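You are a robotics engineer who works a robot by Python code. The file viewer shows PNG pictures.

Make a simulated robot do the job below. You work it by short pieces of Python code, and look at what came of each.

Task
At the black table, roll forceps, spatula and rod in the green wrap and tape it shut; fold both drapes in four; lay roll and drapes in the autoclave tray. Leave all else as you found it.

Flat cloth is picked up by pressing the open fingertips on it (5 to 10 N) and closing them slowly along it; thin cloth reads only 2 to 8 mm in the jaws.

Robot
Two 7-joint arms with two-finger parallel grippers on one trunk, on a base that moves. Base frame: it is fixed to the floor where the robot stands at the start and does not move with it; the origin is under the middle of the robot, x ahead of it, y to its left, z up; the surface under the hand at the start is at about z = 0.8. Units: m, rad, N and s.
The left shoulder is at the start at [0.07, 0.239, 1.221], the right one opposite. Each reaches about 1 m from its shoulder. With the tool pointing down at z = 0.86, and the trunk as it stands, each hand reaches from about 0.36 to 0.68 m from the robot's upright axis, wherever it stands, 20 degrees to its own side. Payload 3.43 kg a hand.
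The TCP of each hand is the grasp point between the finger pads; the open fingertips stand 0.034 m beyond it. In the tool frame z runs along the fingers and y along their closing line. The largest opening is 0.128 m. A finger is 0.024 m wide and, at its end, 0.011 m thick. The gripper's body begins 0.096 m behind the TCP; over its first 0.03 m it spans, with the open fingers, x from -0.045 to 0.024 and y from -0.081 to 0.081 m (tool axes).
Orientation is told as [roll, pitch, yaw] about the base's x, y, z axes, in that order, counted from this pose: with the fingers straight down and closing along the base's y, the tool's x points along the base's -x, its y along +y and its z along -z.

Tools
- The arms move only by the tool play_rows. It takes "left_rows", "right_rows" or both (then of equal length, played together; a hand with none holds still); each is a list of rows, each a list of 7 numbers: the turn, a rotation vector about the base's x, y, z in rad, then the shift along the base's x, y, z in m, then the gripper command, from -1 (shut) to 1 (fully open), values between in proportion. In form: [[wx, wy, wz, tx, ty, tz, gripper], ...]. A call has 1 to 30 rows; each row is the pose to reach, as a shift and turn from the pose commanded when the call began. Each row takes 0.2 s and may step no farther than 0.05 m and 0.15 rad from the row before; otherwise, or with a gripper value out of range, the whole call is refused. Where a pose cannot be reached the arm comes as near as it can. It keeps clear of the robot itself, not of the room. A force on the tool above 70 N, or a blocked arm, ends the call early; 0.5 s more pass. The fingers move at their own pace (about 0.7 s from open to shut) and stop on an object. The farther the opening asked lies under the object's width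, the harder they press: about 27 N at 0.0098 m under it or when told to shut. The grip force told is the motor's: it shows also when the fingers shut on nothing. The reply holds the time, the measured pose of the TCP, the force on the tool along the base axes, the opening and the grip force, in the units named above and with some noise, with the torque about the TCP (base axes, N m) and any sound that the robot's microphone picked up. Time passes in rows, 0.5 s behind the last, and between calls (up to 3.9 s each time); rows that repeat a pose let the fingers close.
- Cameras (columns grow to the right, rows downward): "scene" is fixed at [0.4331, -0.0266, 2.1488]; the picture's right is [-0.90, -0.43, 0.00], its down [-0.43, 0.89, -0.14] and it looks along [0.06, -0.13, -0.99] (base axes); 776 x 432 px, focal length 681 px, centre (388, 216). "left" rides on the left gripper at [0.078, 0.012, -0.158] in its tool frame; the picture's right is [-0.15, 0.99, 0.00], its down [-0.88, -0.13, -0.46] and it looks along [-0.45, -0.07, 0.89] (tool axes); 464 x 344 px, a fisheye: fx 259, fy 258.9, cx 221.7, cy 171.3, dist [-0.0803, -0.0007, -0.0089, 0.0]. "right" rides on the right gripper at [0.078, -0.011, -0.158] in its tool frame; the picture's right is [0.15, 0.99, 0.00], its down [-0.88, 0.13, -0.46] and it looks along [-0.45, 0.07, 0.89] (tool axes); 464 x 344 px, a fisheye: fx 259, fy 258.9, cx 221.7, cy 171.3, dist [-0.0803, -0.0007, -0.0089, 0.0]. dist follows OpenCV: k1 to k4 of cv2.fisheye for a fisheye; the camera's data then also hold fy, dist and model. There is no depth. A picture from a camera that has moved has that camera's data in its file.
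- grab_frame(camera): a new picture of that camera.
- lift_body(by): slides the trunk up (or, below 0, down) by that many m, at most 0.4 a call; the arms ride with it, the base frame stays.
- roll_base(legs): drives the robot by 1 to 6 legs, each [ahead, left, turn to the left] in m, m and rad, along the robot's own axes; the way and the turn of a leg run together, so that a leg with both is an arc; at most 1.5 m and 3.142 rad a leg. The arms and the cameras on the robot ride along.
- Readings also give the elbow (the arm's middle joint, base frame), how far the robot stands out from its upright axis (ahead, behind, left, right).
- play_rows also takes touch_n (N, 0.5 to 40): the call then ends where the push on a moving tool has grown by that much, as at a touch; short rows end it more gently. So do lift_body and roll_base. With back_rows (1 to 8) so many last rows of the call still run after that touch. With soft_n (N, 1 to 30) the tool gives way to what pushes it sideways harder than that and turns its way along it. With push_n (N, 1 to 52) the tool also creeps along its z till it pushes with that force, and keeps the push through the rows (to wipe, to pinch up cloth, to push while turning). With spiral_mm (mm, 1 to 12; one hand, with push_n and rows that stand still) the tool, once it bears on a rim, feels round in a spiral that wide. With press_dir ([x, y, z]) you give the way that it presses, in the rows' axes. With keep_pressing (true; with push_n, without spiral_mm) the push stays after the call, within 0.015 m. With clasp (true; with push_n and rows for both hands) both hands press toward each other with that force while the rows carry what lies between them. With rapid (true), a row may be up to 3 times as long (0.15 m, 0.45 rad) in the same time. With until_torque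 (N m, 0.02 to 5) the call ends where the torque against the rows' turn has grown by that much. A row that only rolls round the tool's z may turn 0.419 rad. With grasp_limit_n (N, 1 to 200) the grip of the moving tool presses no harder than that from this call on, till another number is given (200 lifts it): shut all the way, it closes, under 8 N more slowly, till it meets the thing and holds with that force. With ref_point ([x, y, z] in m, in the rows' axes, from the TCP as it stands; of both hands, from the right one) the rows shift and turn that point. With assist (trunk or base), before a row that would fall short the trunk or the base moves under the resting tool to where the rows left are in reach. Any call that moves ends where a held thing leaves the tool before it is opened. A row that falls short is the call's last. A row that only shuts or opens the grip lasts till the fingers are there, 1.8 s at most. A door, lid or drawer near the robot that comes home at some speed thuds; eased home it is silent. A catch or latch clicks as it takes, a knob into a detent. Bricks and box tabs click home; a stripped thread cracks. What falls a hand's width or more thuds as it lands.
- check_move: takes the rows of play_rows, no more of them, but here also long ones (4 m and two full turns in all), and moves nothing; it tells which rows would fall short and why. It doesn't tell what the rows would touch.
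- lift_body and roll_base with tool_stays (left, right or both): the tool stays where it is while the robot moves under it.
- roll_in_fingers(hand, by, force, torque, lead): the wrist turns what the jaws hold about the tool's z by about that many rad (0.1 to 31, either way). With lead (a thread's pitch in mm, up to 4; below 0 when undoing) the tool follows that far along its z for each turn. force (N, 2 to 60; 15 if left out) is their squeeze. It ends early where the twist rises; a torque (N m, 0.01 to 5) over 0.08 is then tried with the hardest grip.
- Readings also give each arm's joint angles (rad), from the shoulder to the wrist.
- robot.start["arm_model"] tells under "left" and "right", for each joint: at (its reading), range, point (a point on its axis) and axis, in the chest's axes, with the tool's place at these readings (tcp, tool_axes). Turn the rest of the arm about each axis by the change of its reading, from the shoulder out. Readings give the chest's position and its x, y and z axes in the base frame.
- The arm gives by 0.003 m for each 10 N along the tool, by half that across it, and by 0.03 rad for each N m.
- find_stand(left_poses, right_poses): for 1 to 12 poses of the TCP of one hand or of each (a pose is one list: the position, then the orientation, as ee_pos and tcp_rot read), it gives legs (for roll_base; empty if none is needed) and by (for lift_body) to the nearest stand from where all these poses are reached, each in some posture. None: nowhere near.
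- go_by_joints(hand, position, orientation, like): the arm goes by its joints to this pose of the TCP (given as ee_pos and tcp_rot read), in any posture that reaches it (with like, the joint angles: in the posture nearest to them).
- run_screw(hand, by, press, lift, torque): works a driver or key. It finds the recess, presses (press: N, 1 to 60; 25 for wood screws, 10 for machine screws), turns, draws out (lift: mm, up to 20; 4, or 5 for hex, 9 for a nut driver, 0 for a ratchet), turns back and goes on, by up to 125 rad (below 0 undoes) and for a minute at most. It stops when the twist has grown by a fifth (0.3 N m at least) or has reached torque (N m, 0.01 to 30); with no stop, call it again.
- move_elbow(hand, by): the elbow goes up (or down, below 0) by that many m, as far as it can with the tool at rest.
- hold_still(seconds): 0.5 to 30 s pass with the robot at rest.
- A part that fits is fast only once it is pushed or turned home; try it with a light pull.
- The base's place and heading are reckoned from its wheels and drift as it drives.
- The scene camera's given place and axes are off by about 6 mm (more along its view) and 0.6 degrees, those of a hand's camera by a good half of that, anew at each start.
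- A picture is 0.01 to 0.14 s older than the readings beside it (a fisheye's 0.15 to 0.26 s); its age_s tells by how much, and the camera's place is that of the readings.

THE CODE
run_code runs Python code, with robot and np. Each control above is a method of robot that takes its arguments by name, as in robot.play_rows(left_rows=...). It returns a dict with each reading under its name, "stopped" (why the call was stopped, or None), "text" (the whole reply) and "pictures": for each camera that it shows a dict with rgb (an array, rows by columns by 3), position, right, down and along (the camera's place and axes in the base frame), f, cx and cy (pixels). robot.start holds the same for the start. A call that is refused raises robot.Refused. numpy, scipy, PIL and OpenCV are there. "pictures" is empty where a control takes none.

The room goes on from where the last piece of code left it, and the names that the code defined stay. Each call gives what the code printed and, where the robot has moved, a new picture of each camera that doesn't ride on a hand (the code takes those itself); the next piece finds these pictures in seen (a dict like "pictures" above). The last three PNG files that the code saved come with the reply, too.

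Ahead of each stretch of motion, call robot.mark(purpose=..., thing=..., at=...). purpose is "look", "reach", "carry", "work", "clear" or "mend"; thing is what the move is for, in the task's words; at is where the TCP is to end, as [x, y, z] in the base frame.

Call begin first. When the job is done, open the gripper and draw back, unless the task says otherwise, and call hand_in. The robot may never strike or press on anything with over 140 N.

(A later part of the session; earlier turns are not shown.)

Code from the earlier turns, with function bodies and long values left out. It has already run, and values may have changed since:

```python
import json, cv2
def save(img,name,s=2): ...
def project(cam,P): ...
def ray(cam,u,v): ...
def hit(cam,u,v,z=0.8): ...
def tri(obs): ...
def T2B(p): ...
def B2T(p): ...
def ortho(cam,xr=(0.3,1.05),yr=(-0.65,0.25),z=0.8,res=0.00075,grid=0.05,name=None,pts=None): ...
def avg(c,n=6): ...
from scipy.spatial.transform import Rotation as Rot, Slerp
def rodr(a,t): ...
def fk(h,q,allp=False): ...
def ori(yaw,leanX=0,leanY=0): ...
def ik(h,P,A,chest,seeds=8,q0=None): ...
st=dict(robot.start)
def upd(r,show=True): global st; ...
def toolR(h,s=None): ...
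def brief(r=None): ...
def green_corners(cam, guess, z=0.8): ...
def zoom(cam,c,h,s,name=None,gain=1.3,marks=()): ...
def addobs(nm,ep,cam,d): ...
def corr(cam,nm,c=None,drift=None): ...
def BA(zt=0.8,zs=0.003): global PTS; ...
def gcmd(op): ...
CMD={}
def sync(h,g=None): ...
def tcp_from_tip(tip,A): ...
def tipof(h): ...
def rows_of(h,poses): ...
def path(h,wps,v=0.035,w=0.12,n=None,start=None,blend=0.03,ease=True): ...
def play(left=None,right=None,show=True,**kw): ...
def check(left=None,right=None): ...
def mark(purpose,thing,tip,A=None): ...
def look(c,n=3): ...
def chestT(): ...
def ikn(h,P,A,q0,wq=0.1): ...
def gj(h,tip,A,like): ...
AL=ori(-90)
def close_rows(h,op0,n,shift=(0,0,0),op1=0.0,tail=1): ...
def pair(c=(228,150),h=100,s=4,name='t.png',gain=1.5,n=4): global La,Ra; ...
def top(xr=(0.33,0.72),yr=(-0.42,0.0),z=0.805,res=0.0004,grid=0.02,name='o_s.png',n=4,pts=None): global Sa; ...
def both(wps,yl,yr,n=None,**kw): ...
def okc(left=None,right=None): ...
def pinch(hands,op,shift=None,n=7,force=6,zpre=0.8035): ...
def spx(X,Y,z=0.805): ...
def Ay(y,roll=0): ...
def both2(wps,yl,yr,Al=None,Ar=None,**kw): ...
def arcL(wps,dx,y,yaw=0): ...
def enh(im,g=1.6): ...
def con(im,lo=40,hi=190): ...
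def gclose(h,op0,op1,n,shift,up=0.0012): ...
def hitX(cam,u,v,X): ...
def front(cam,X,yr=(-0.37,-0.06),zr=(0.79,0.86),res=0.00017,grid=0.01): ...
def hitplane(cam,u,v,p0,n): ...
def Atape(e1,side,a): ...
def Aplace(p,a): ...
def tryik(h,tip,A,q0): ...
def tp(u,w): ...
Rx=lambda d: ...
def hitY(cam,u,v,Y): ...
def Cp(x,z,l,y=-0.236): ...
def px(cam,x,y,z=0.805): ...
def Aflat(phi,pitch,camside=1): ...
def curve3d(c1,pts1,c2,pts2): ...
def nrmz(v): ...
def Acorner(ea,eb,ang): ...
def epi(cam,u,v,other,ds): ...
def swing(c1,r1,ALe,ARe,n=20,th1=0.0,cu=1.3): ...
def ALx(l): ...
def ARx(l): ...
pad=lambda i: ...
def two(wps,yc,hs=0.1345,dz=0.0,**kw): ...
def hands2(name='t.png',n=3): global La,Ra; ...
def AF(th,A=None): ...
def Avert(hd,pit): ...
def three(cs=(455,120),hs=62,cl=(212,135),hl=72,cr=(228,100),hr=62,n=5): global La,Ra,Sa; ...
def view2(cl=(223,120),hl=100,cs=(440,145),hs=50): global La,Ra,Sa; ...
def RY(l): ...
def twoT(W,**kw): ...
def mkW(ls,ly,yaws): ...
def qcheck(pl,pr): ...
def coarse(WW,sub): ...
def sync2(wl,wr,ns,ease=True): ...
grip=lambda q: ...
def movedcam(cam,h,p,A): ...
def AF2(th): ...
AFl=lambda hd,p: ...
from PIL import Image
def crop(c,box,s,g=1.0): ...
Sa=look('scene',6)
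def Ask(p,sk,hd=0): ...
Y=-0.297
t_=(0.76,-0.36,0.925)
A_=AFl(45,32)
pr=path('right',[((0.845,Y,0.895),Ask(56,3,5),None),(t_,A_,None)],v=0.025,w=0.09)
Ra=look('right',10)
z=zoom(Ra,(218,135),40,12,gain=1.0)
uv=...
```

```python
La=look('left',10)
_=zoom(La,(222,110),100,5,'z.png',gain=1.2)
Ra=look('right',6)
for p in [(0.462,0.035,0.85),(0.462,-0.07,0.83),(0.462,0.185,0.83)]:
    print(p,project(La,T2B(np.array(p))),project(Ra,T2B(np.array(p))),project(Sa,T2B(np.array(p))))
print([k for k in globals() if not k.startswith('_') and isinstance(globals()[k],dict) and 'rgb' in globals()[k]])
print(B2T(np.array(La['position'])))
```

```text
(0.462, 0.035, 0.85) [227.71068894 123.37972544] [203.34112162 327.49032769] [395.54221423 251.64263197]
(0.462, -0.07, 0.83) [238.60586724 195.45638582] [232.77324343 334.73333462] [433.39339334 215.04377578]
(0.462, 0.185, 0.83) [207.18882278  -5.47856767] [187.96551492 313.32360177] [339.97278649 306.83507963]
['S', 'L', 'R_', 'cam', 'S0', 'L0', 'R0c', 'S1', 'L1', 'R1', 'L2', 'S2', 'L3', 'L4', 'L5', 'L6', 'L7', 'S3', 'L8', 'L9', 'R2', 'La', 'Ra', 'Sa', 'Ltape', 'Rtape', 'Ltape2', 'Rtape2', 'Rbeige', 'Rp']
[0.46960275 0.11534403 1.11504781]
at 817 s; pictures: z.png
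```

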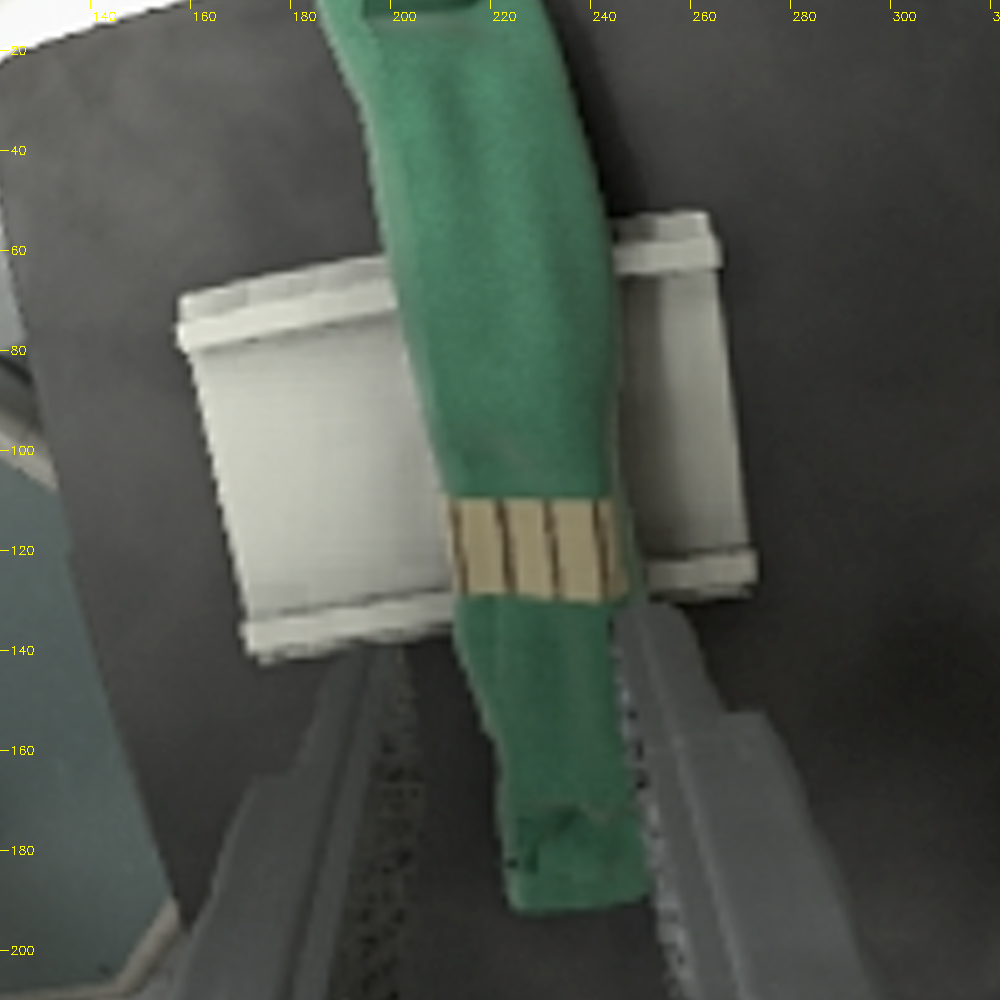

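```python
for t_,hd_,p_ in (((0.60,-0.44,0.95),72,22),((0.58,-0.42,0.95),72,25),((0.58,-0.42,0.96),70,28)):
    pr=path('right',[(t_,AFl(hd_,p_),gcmd(0.08))],v=0.028,w=0.09)
    q=np.array(st['right_joint angles'])
    for p,A,g in pr: q,e,el=ikn('right',p,A,q)
    print(len(pr),qcheck(None,pr),q.round(2),el.round(2))
```

```text
9 every row is in reach [ 0.47  0.66 -0.13  1.59  1.75 -1.34 -2.6 ] [ 0.2  -0.7   0.94]
9 every row is in reach [ 0.45  0.71 -0.2   1.7   1.72 -1.27 -2.5 ] [ 0.19 -0.71  0.95]
9 every row is in reach [ 0.48  0.78 -0.28  1.76  1.71 -1.21 -2.41] [ 0.19 -0.73  0.98]
at 817 s; pictures: scene
```

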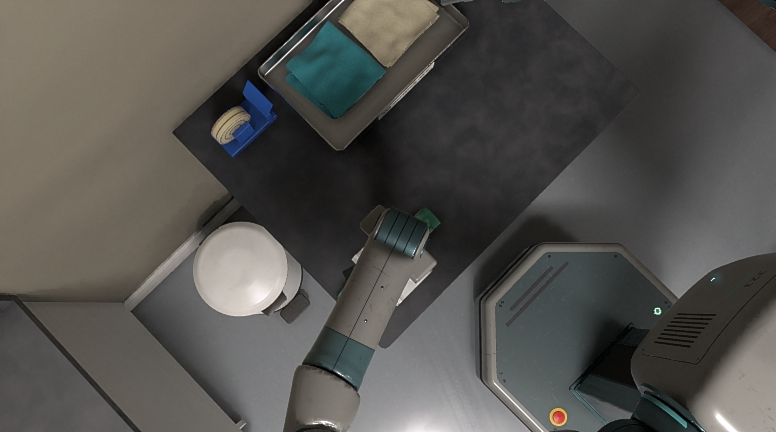

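```python
t_=(0.57,-0.41,0.955);A_=AFl(73,24)
pr=path('right',[(t_,A_,gcmd(0.08))],v=0.025,w=0.08)
print(len(pr),qcheck(None,pr))
mark('clear','beige drape',t_,A_)
r=play(right=pr)
Ra=look('right',10);La=look('left',8)
uv=project(Ra,T2B(np.array([0.462,0.035,0.84])));print(uv)
Image.fromarray(cv2.resize(Ra['rgb'],None,fx=2,fy=2,interpolation=cv2.INTER_CUBIC)).save('t.png')
_=zoom(Ra,uv,45,11,'z.png',gain=1.4)
```

```text
10 every row is in reach
L T [0.4605 0.0396 0.9637] z [-0. -0. -1.] x [ 0.  1. -0.] F [ 0.1 -0.7 -0.2] op 0.0312 g 0.1 q [ 1.93  0.78 -2.15  2.1   1.64 -1.16 -0.34] elb [0.32 0.32 1.33]
R T [ 0.5605 -0.4397  0.9678] z [ 0.27  0.87 -0.41] x [ 0.96 -0.29  0.  ] F [ 0.7  0.4 -0.9] op 0.079 g 0.0 q [ 0.87  1.1  -1.07  1.76  2.27 -0.73 -2.77] elb [ 0.2  -0.81  1.1 ]
t 819.2 chest [-0.049 -0.203  1.234]
[187.94614344 169.50769479]
at 819 s; pictures: scene, t.png, z.png
```

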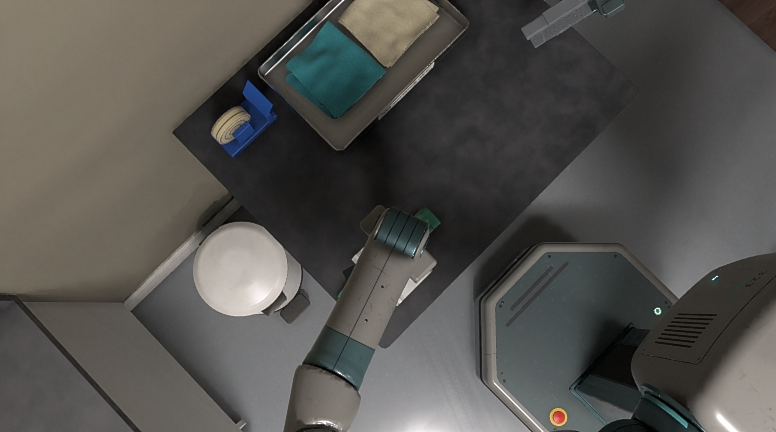

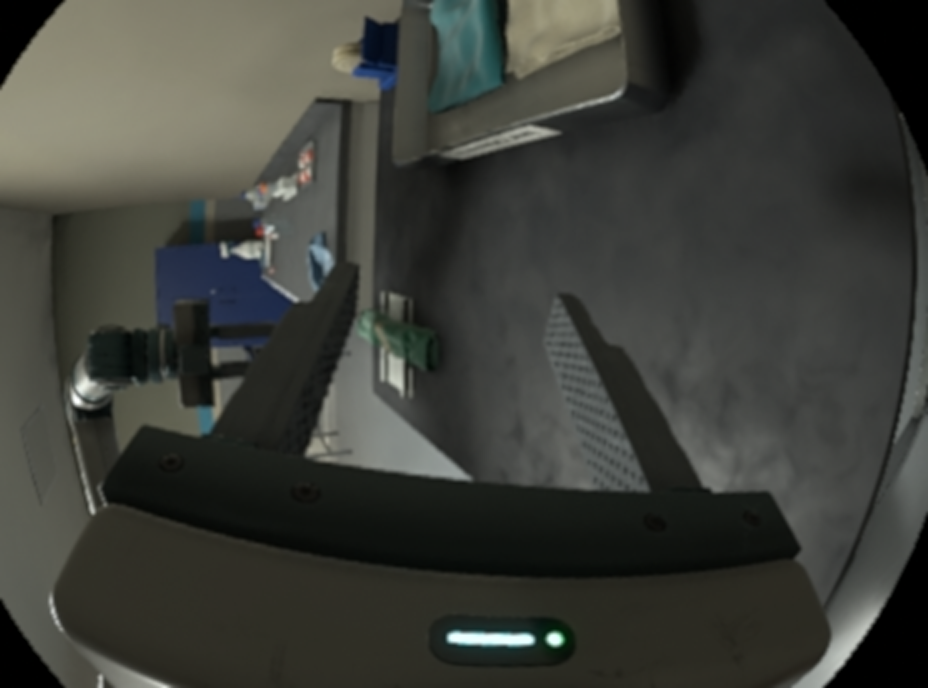

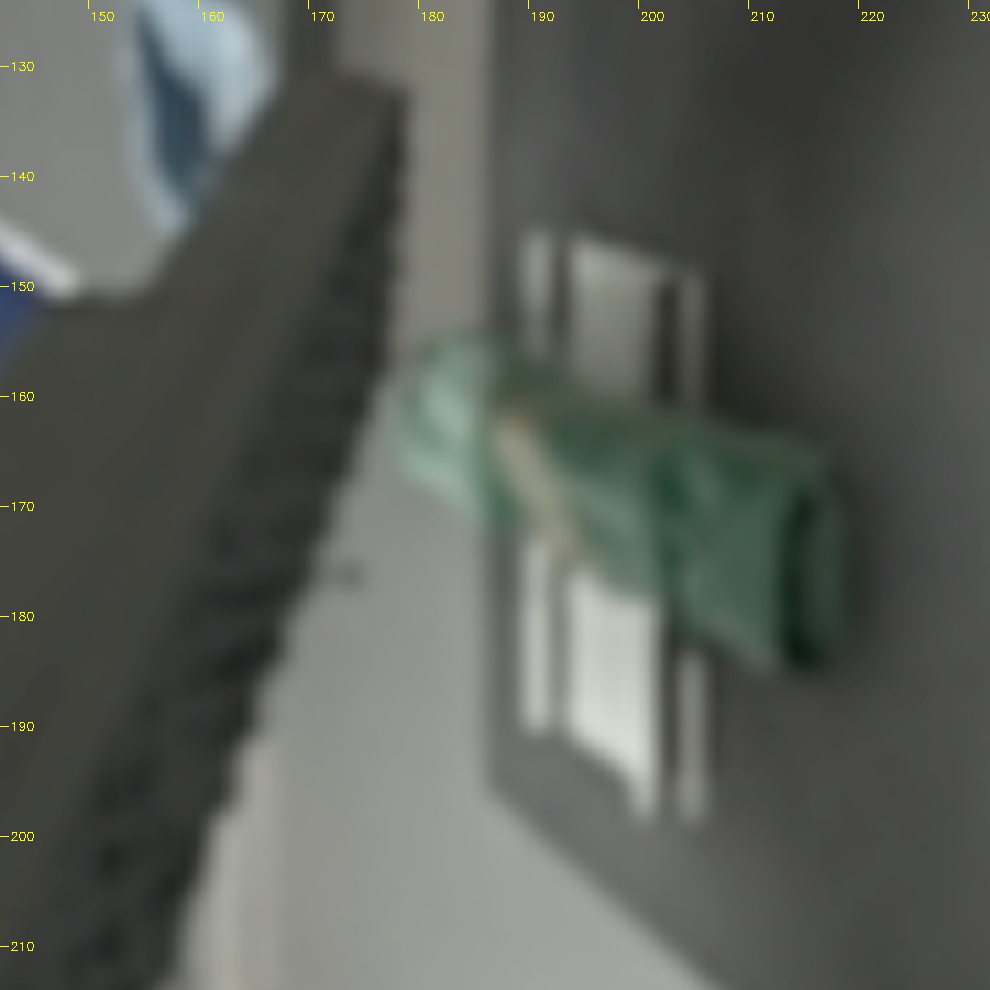

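```python
for nm,l,r_ in [('tape far',(243,119.5),(188.5,162.5)),('tape near',(212,119.5),(193.5,175)),('tape mid',(228,119.5),(191,168)),('bar near-right end',(170.5,137.5),(200.5,198.5)),('bar left near end',(157.5,77),(190.8,191)),('bar left far end',(266,60),(191,145)),('base corner',(174,142.5),(205,199))]:
    p,e=tri([(La,*l),(Ra,*r_)]);print(nm,B2T(p).round(4),e)
for z_ in (0.83,0.835,0.84):
    print(z_,[B2T(hit(La,u,v,z_)).round(4)[:2].tolist() for u,v in ((211,119),(248,119),(228,110),(228,130),(208,100),(247,100))])
for u,v in ((224,192),(252,189)): print(B2T(hit(La,u,v,0.812)).round(3))
for u,v in ((186,8),(227,3)): print(B2T(hit(La,u,v,0.82)).round(3))
```

```text
tape far [0.48   0.0337 0.839 ] [array([ 0.7, -0.2]), array([0. , 0.3])]
tape near [0.4451 0.0347 0.8246] [array([ 0.9, -0.4]), array([-0. ,  0.4])]
tape mid [0.4641 0.0341 0.8319] [array([ 1.3, -0.4]), array([-0. ,  0.6])]
bar near-right end [0.3861 0.0157 0.8113] [array([-0.5,  0.2]), array([ 0.1, -0.2])]
bar left near end [0.3855 0.0956 0.8111] [array([-0.8,  0.4]), array([ 0.1, -0.4])]
bar left far end [0.5181 0.0963 0.811 ] [array([ 1. , -0.2]), array([0.1, 0.4])]
base corner [0.3869 0.0053 0.8026] [array([-0.4,  0.2]), array([ 0.1, -0.2])]
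0.83 [[0.4434, 0.0367], [0.4853, 0.0308], [0.4641, 0.0445], [0.4607, 0.0206], [0.4437, 0.0595], [0.4869, 0.0533]]
0.835 [[0.4439, 0.0381], [0.485, 0.0322], [0.4642, 0.0457], [0.4609, 0.0223], [0.4441, 0.0605], [0.4866, 0.0544]]
0.84 [[0.4443, 0.0395], [0.4847, 0.0337], [0.4643, 0.047], [0.461, 0.0239], [0.4446, 0.0615], [0.4863, 0.0555]]
[ 0.442 -0.073  0.812]
[ 0.481 -0.074  0.812]
[0.436 0.174 0.82 ]
[0.482 0.172 0.82 ]
at 819 s; pictures: none, as the robot has not moved
```

```python
tp=np.array([0.4645,0.043,0.8235])
mark('reach','roll',tp,AL)
pl=path('left',[((0.4645,0.043,0.87),AL,gcmd(0.056)),(tp,AL,None)],v=0.018,blend=0.01)
print(len(pl),qcheck(pl,None))
r=play(left=pl,show=False)
print(tipof('left'),st['left_contact_force'],st['left_opening'])
La0=look('left',4)
pc=[(pl[-1][0],AL,gcmd(o)) for o in (0.046,0.038,0.031,0.025,0.02,0.016,0.016)]
r=play(left=pc,grasp_limit_n=7)
La=look('left',6);Ra=look('right',6)
Image.fromarray(np.hstack([zoom(La0,(222,150),90,4),zoom(La,(222,150),90,4),zoom(Ra,(190,168),36,10,gain=1.5)[:720,:540]])).save('z.png')
```

```text
8 every row is in reach
[0.46476741 0.04269233 0.82310042] [0.1, -0.5, 0.1] 0.0562
L T [0.4647 0.0425 0.8587] z [ 0. -0. -1.] x [-0.  1. -0.] F [-0.2 -1.   4.8] op 0.016 g 4.0 q [ 1.69  0.76 -2.15  2.02  1.42 -1.08 -0.3 ] elb [0.34 0.32 1.26]
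R T [ 0.5604 -0.44    0.9679] z [ 0.27  0.87 -0.41] x [ 0.96 -0.29  0.  ] F [ 0.8 -0.  -1. ] op 0.079 g 0.1 q [ 0.87  1.1  -1.07  1.75  2.27 -0.73 -2.78] elb [ 0.2  -0.81  1.11]
t 824.8 chest [-0.05  -0.203  1.237]
at 825 s; pictures: scene, z.png
```

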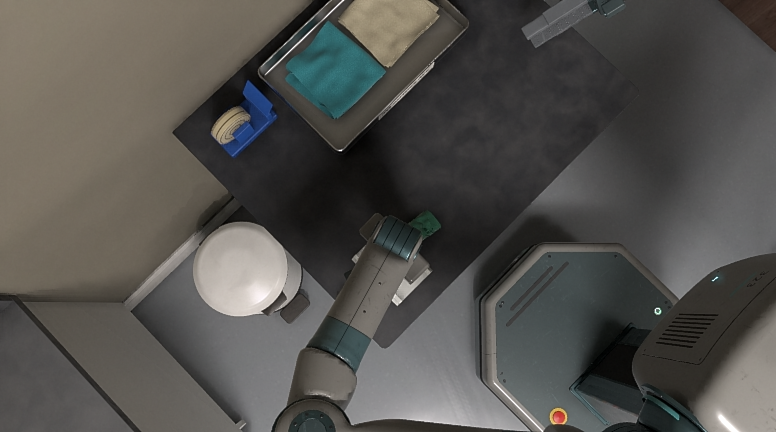

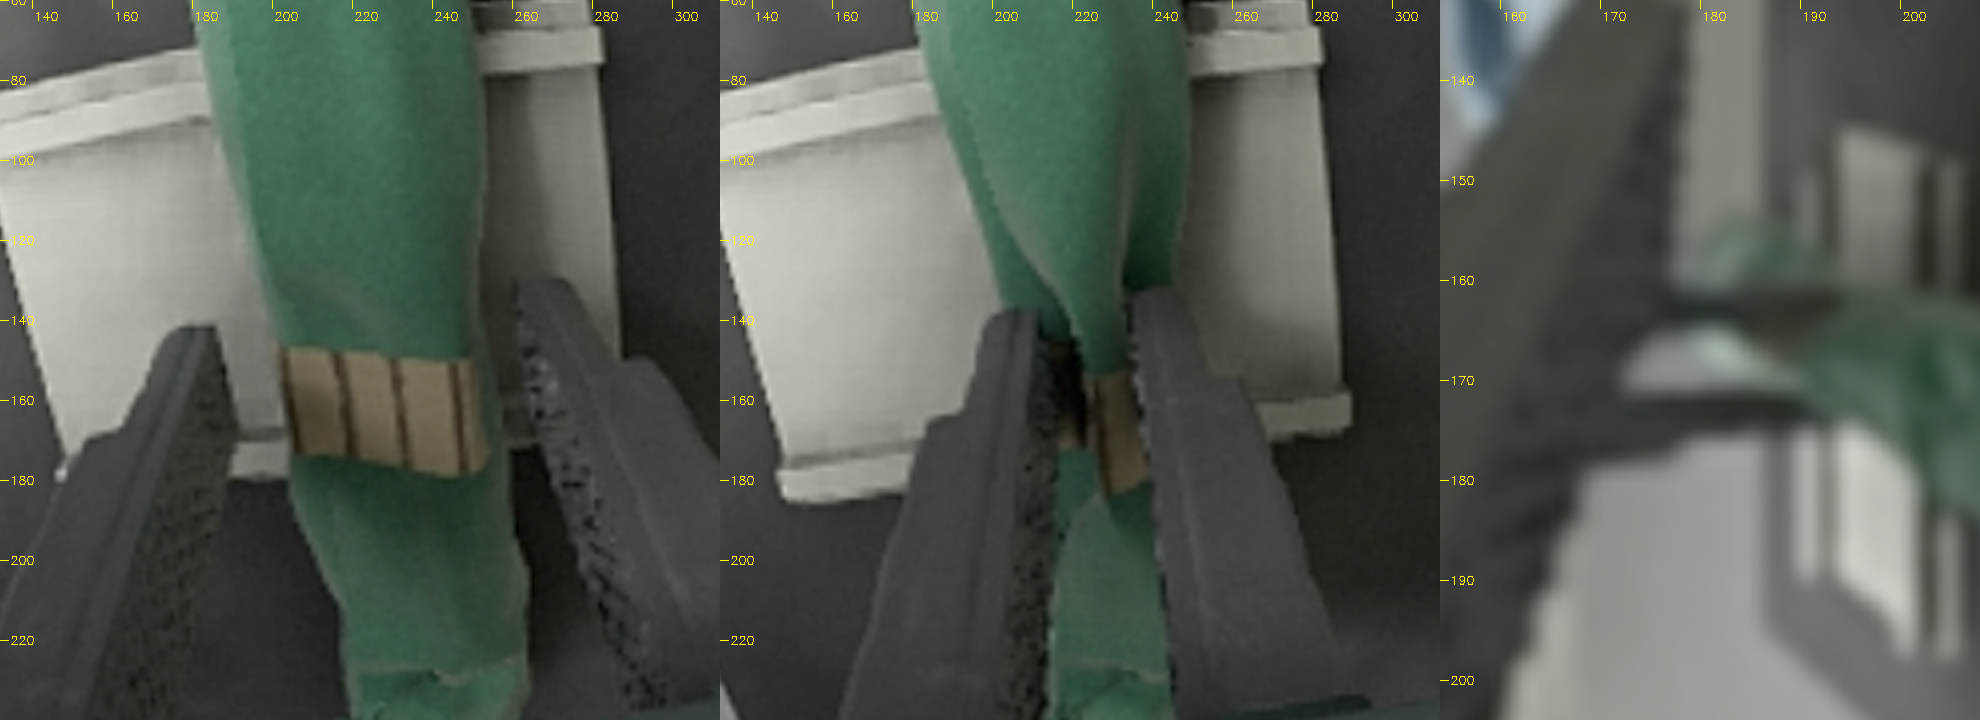

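```python
tp2=tp+[0,0,0.0045]
p=tcp_from_tip(tp2,AL)
r=play(left=[(p,AL,gcmd(0.016))]*2+[(p,AL,-1.0)]*4,grasp_limit_n=7)
La=look('left',6);Ra=look('right',6)
Image.fromarray(np.hstack([zoom(La,(222,150),90,4),zoom(Ra,(190,168),36,10,gain=1.5)])).save('z.png')
```

```text
L T [0.4649 0.0426 0.8621] z [-0. -0. -1.] x [-0.  1. -0.] F [ 0.  -0.6  1.3] op 0.0072 g 12.2 q [ 1.69  0.76 -2.15  2.02  1.43 -1.09 -0.31] elb [0.34 0.32 1.26]
R T [ 0.5606 -0.4399  0.9678] z [ 0.27  0.87 -0.41] x [ 0.96 -0.29  0.  ] F [ 0.8  0.1 -0.8] op 0.079 g 0.0 q [ 0.87  1.1  -1.07  1.75  2.27 -0.73 -2.78] elb [ 0.2  -0.81  1.11]
t 826.7 chest [-0.049 -0.203  1.237]
at 827 s; pictures: scene, z.png
```

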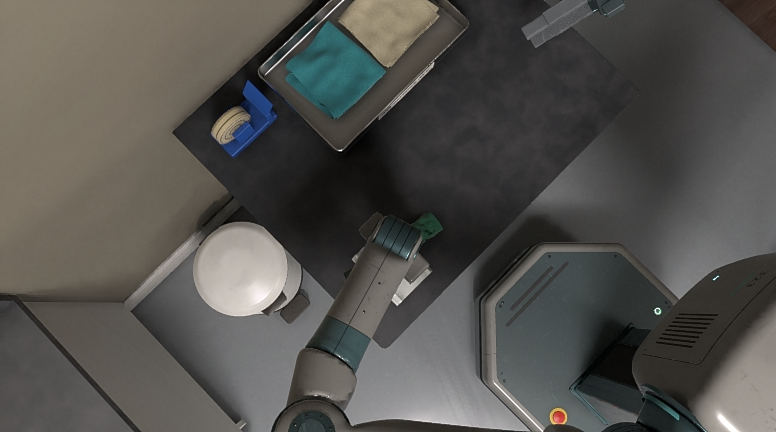

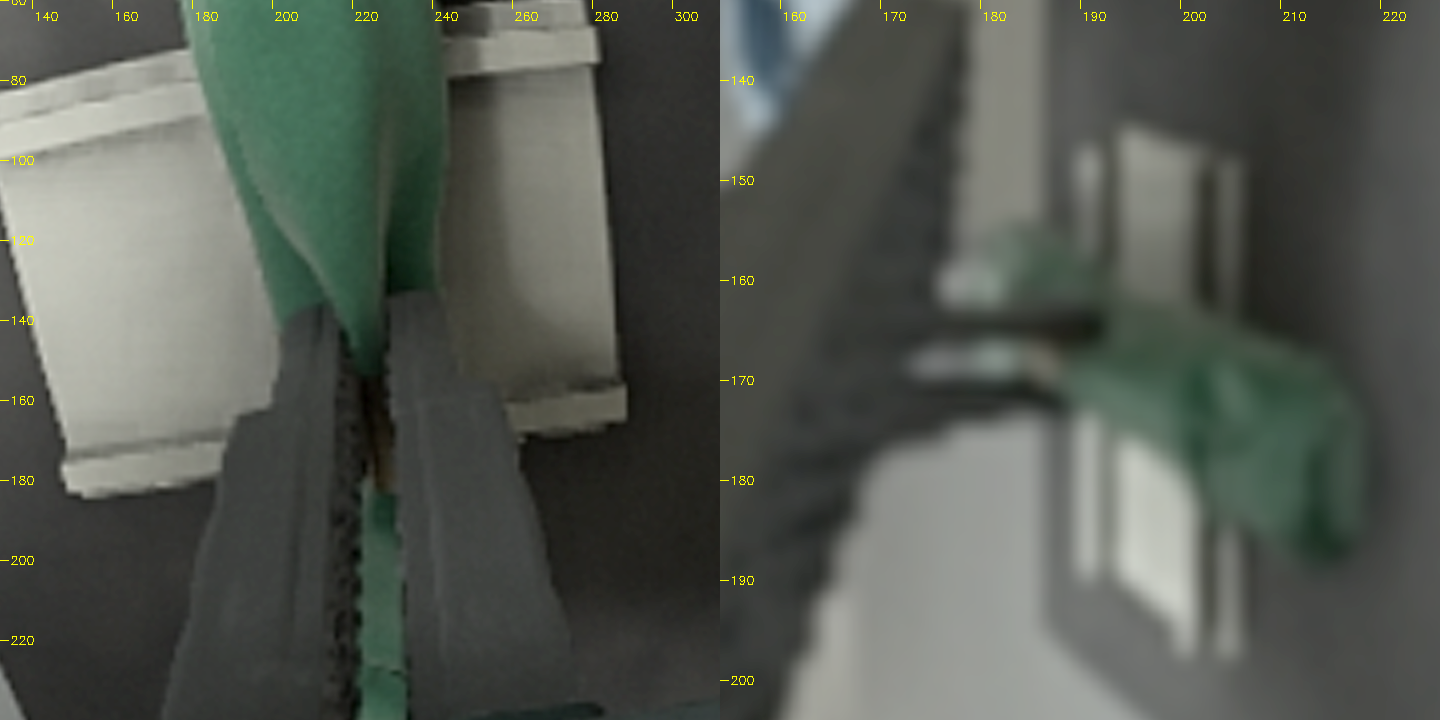

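```python
A10=ALx(-10);print(A10.round(2))
tf=np.array([0.725,-0.225,0.828])
full=path('left',[((0.468,0.04,0.91),AL,None),((0.60,-0.09,0.925),ALx(-5),None),((0.722,-0.222,0.905),A10,None),(tf,A10,None)],v=0.02)
print(len(full),qcheck(full,None))
mark('carry','roll',tf,A10)
pl=path('left',[((0.466,0.042,0.875),AL,None),((0.50,0.01,0.915),AL,None)],v=0.012,blend=0.015)
r=play(left=pl)
hands2();Sa=look('scene',4)
```

```text
[[ 0.03  0.98  0.17]
 [ 0.98  0.   -0.17]
 [-0.17  0.17 -0.97]]
33 every row is in reach
L T [0.5005 0.0098 0.9491] z [-0. -0. -1.] x [-0.  1. -0.] F [-0.4 -0.3 -1.4] op 0.0068 g 11.2 q [ 1.83  0.69 -2.06  1.96  1.64 -1.2  -0.37] elb [0.35 0.29 1.31]
R T [ 0.5606 -0.4399  0.9678] z [ 0.27  0.87 -0.41] x [ 0.96 -0.29  0.  ] F [ 0.8  0.1 -0.7] op 0.079 g 0.0 q [ 0.87  1.1  -1.07  1.76  2.27 -0.73 -2.77] elb [ 0.2  -0.81  1.1 ]
t 829.5 chest [-0.049 -0.203  1.234]
at 830 s; pictures: scene, t.png
```

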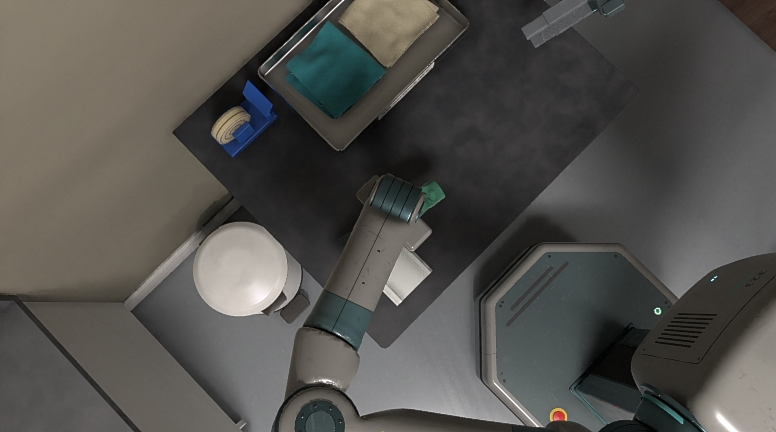

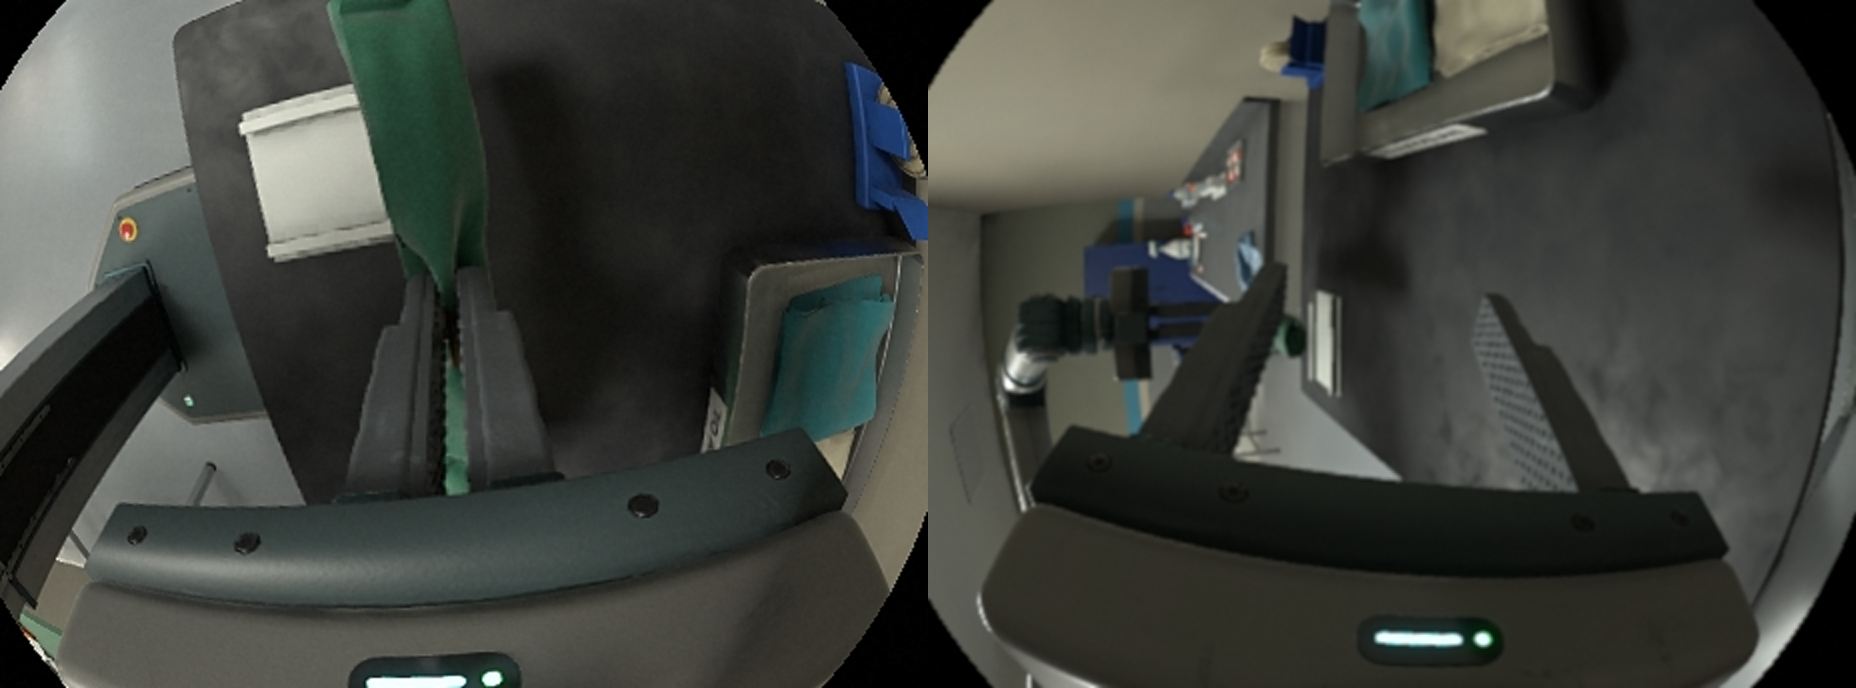

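```python
def ALy(l,yaw=0): return Rot.from_euler('z',yaw,degrees=True).as_matrix()@Rot.from_euler('y',-l,degrees=True).as_matrix()@AL
A12=ALy(12);print(A12.round(2))
full=path('left',[((0.62,-0.12,0.922),ALy(6),None),((0.72,-0.222,0.895),A12,None),(tf,A12,None)],v=0.02)
print(len(full),qcheck(full,None),tryik('left',tf,A12,st['left_joint angles']))
mark('carry','roll',tf,A12)
pl=path('left',[((0.64,-0.14,0.922),ALy(7),None),((0.722,-0.222,0.895),A12,None)],v=0.02,blend=0.03)
if okc(left=full):
    r=play(left=pl)
    top((0.6,1.0),(-0.45,0.05),z=0.87,res=0.0004); hands2()
```

```text
[[-0.    0.98  0.21]
 [ 1.    0.    0.  ]
 [-0.    0.21 -0.98]]
25 every row is in reach (array([ 1.41,  0.  , -1.7 ,  0.89,  1.35, -1.24, -0.63]), np.float64(0.0), array([0.44, 0.01, 1.16]))
check: every row is in reach
L T [ 0.7157 -0.2229  0.9276] z [ 0.21 -0.   -0.98] x [0. 1. 0.] F [-0.9 -0.2 -0.5] op 0.0065 g 11.5 q [ 1.63  0.03 -1.95  1.02  1.64 -1.16 -0.57] elb [0.44 0.02 1.25]
R T [ 0.5604 -0.4401  0.9683] z [ 0.27  0.87 -0.41] x [ 0.96 -0.29  0.  ] F [ 0.8  0.2 -0.9] op 0.079 g 0.0 q [ 0.87  1.1  -1.07  1.76  2.26 -0.73 -2.76] elb [ 0.2  -0.81  1.1 ]
t 834.7 chest [-0.048 -0.205  1.234]
at 835 s; pictures: scene, o_s.png, t.png
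```

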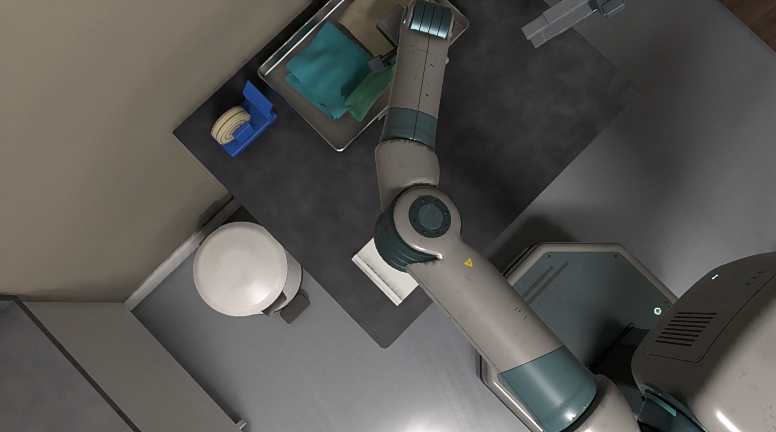

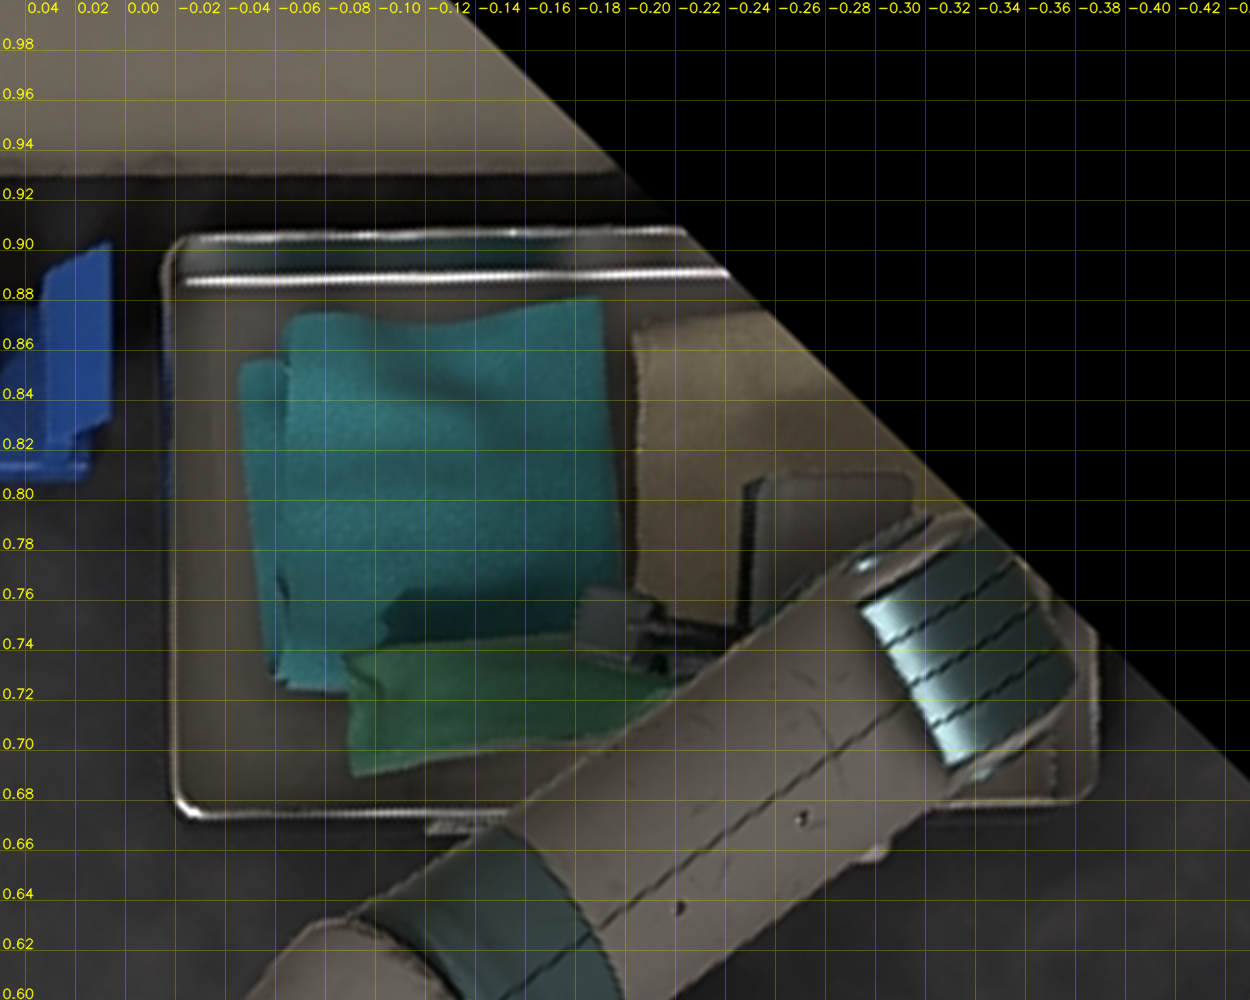

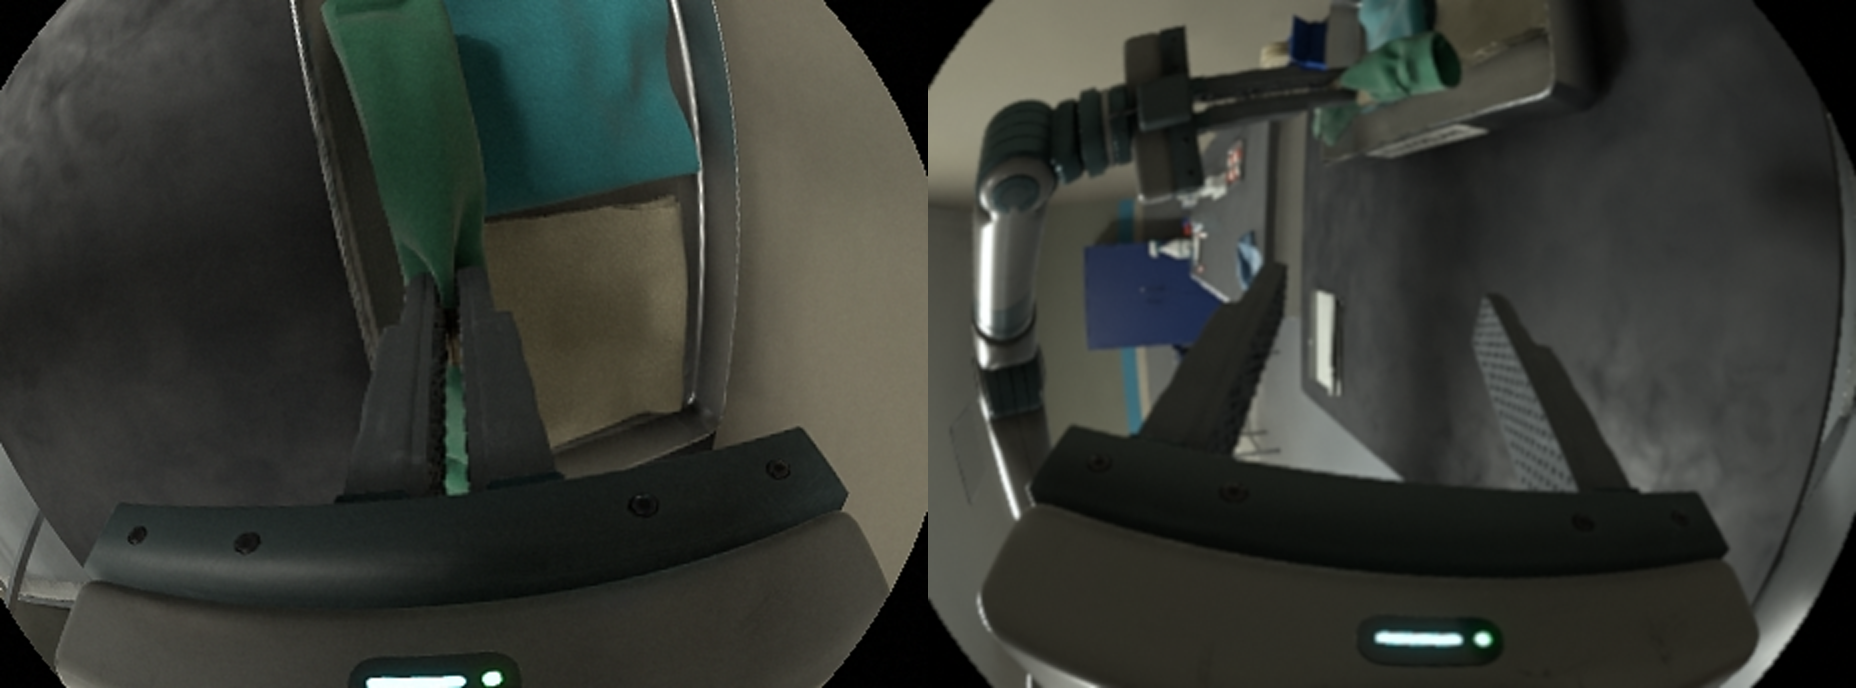

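```python
Af=ALy(12,-2)
pl=path('left',[((0.7235,-0.222,0.85),Af,None)],v=0.012)
r=play(left=pl,show=False)
pl=path('left',[((0.7235,-0.222,0.8245),Af,None)],v=0.006,ease=False)
r=play(left=pl,touch_n=3);print(tipof('left'),r['stopped'])
hands2()
```

```text
L T [ 0.7166 -0.2223  0.8582] z [ 0.21 -0.   -0.98] x [0.03 1.   0.  ] F [-0.4 -0.1  1.3] op 0.0065 g 10.9 q [ 1.53  0.   -1.98  0.94  1.61 -1.09 -0.62] elb [0.44 0.01 1.2 ]
R T [ 0.5604 -0.44    0.9684] z [ 0.27  0.87 -0.41] x [ 0.96 -0.29  0.  ] F [ 0.9  0.3 -0.9] op 0.079 g 0.1 q [ 0.87  1.1  -1.07  1.76  2.26 -0.73 -2.76] elb [ 0.2  -0.81  1.1 ]
t 837.7 chest [-0.049 -0.205  1.233]
[ 0.7236693  -0.2224497   0.82493291] None
at 838 s; pictures: scene, t.png
```

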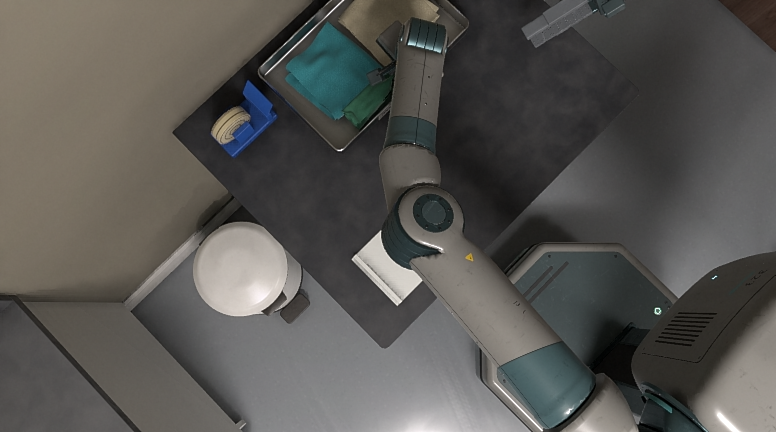

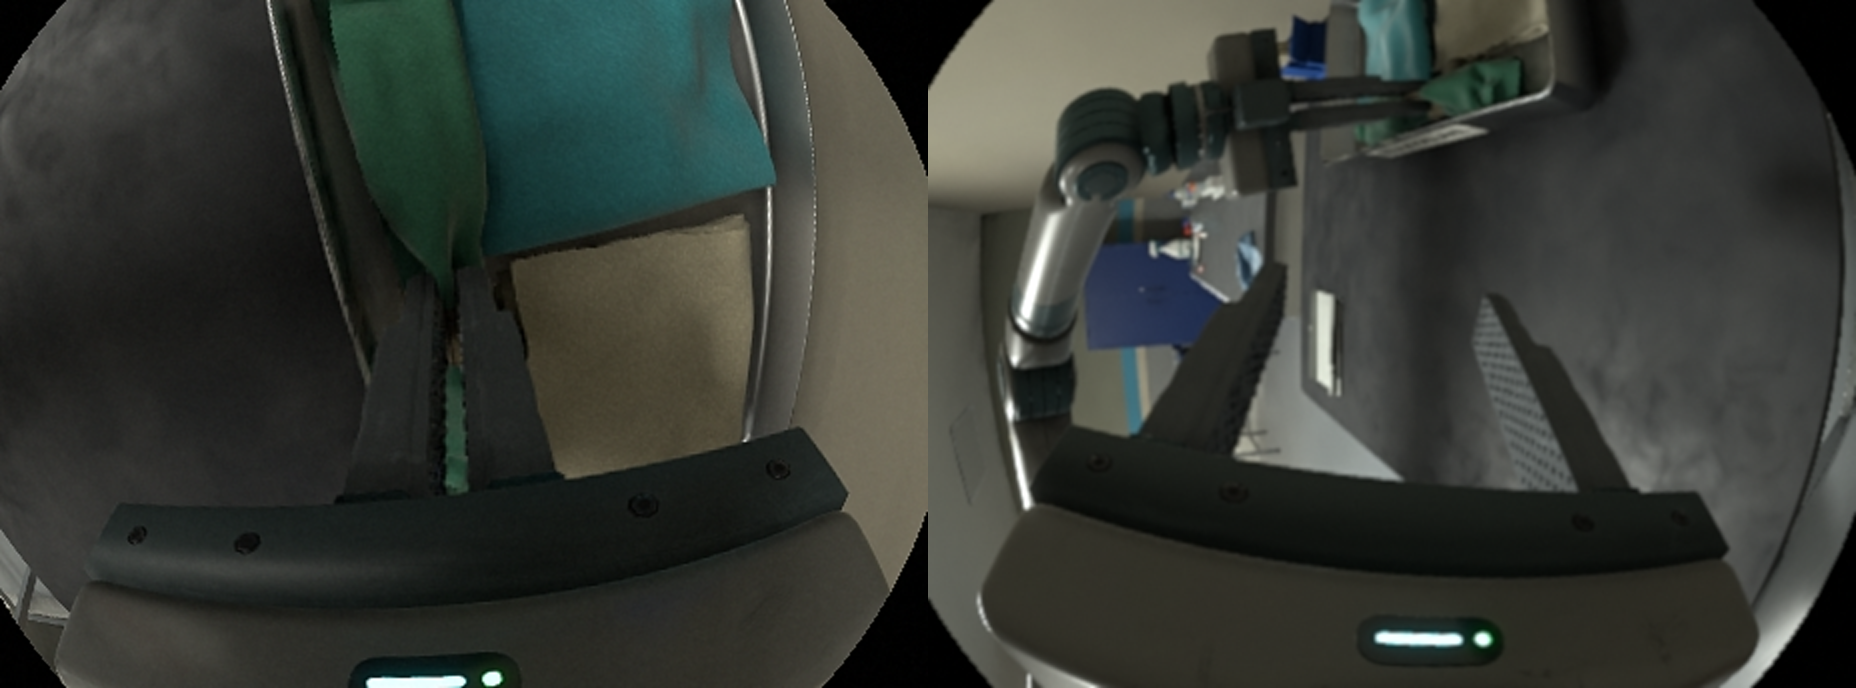

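```python
c=CMD['left'];g=gcmd(0.025)
s=dict(p=c['p'],A=Af,g=g)
p0=[(c['p']+[0,0,0.001],Af,g)]*3
p1=path('left',[((0.720,-0.222,0.87),Af,g),((0.705,-0.20,0.94),Af,gcmd(0.07))],v=0.014,start=s,blend=0.015)
mark('clear','roll',(0.705,-0.20,0.94),Af)
r=play(left=p0+p1,grasp_limit_n=200)
hands2();La=look('left',10)
uv=project(La,T2B(np.array([0.722,-0.23,0.83])));print(uv)
_=zoom(La,uv,100,5,'z.png',gain=1.3)
```

```text
L T [ 0.6983 -0.1995  0.973 ] z [ 0.21 -0.01 -0.98] x [ 0.03  1.   -0.  ] F [-0.6 -0.2  0.3] op 0.0711 g 0.0 q [ 1.72  0.12 -1.95  1.19  1.67 -1.18 -0.55] elb [0.44 0.06 1.29]
R T [ 0.5604 -0.44    0.9683] z [ 0.27  0.87 -0.41] x [ 0.96 -0.29  0.  ] F [ 0.8  0.3 -0.8] op 0.079 g 0.1 q [ 0.87  1.1  -1.07  1.76  2.26 -0.73 -2.77] elb [ 0.2  -0.81  1.1 ]
t 841.2 chest [-0.049 -0.204  1.234]
[224.56998895 135.86972396]
at 849 s; pictures: scene, t.png, z.png
```

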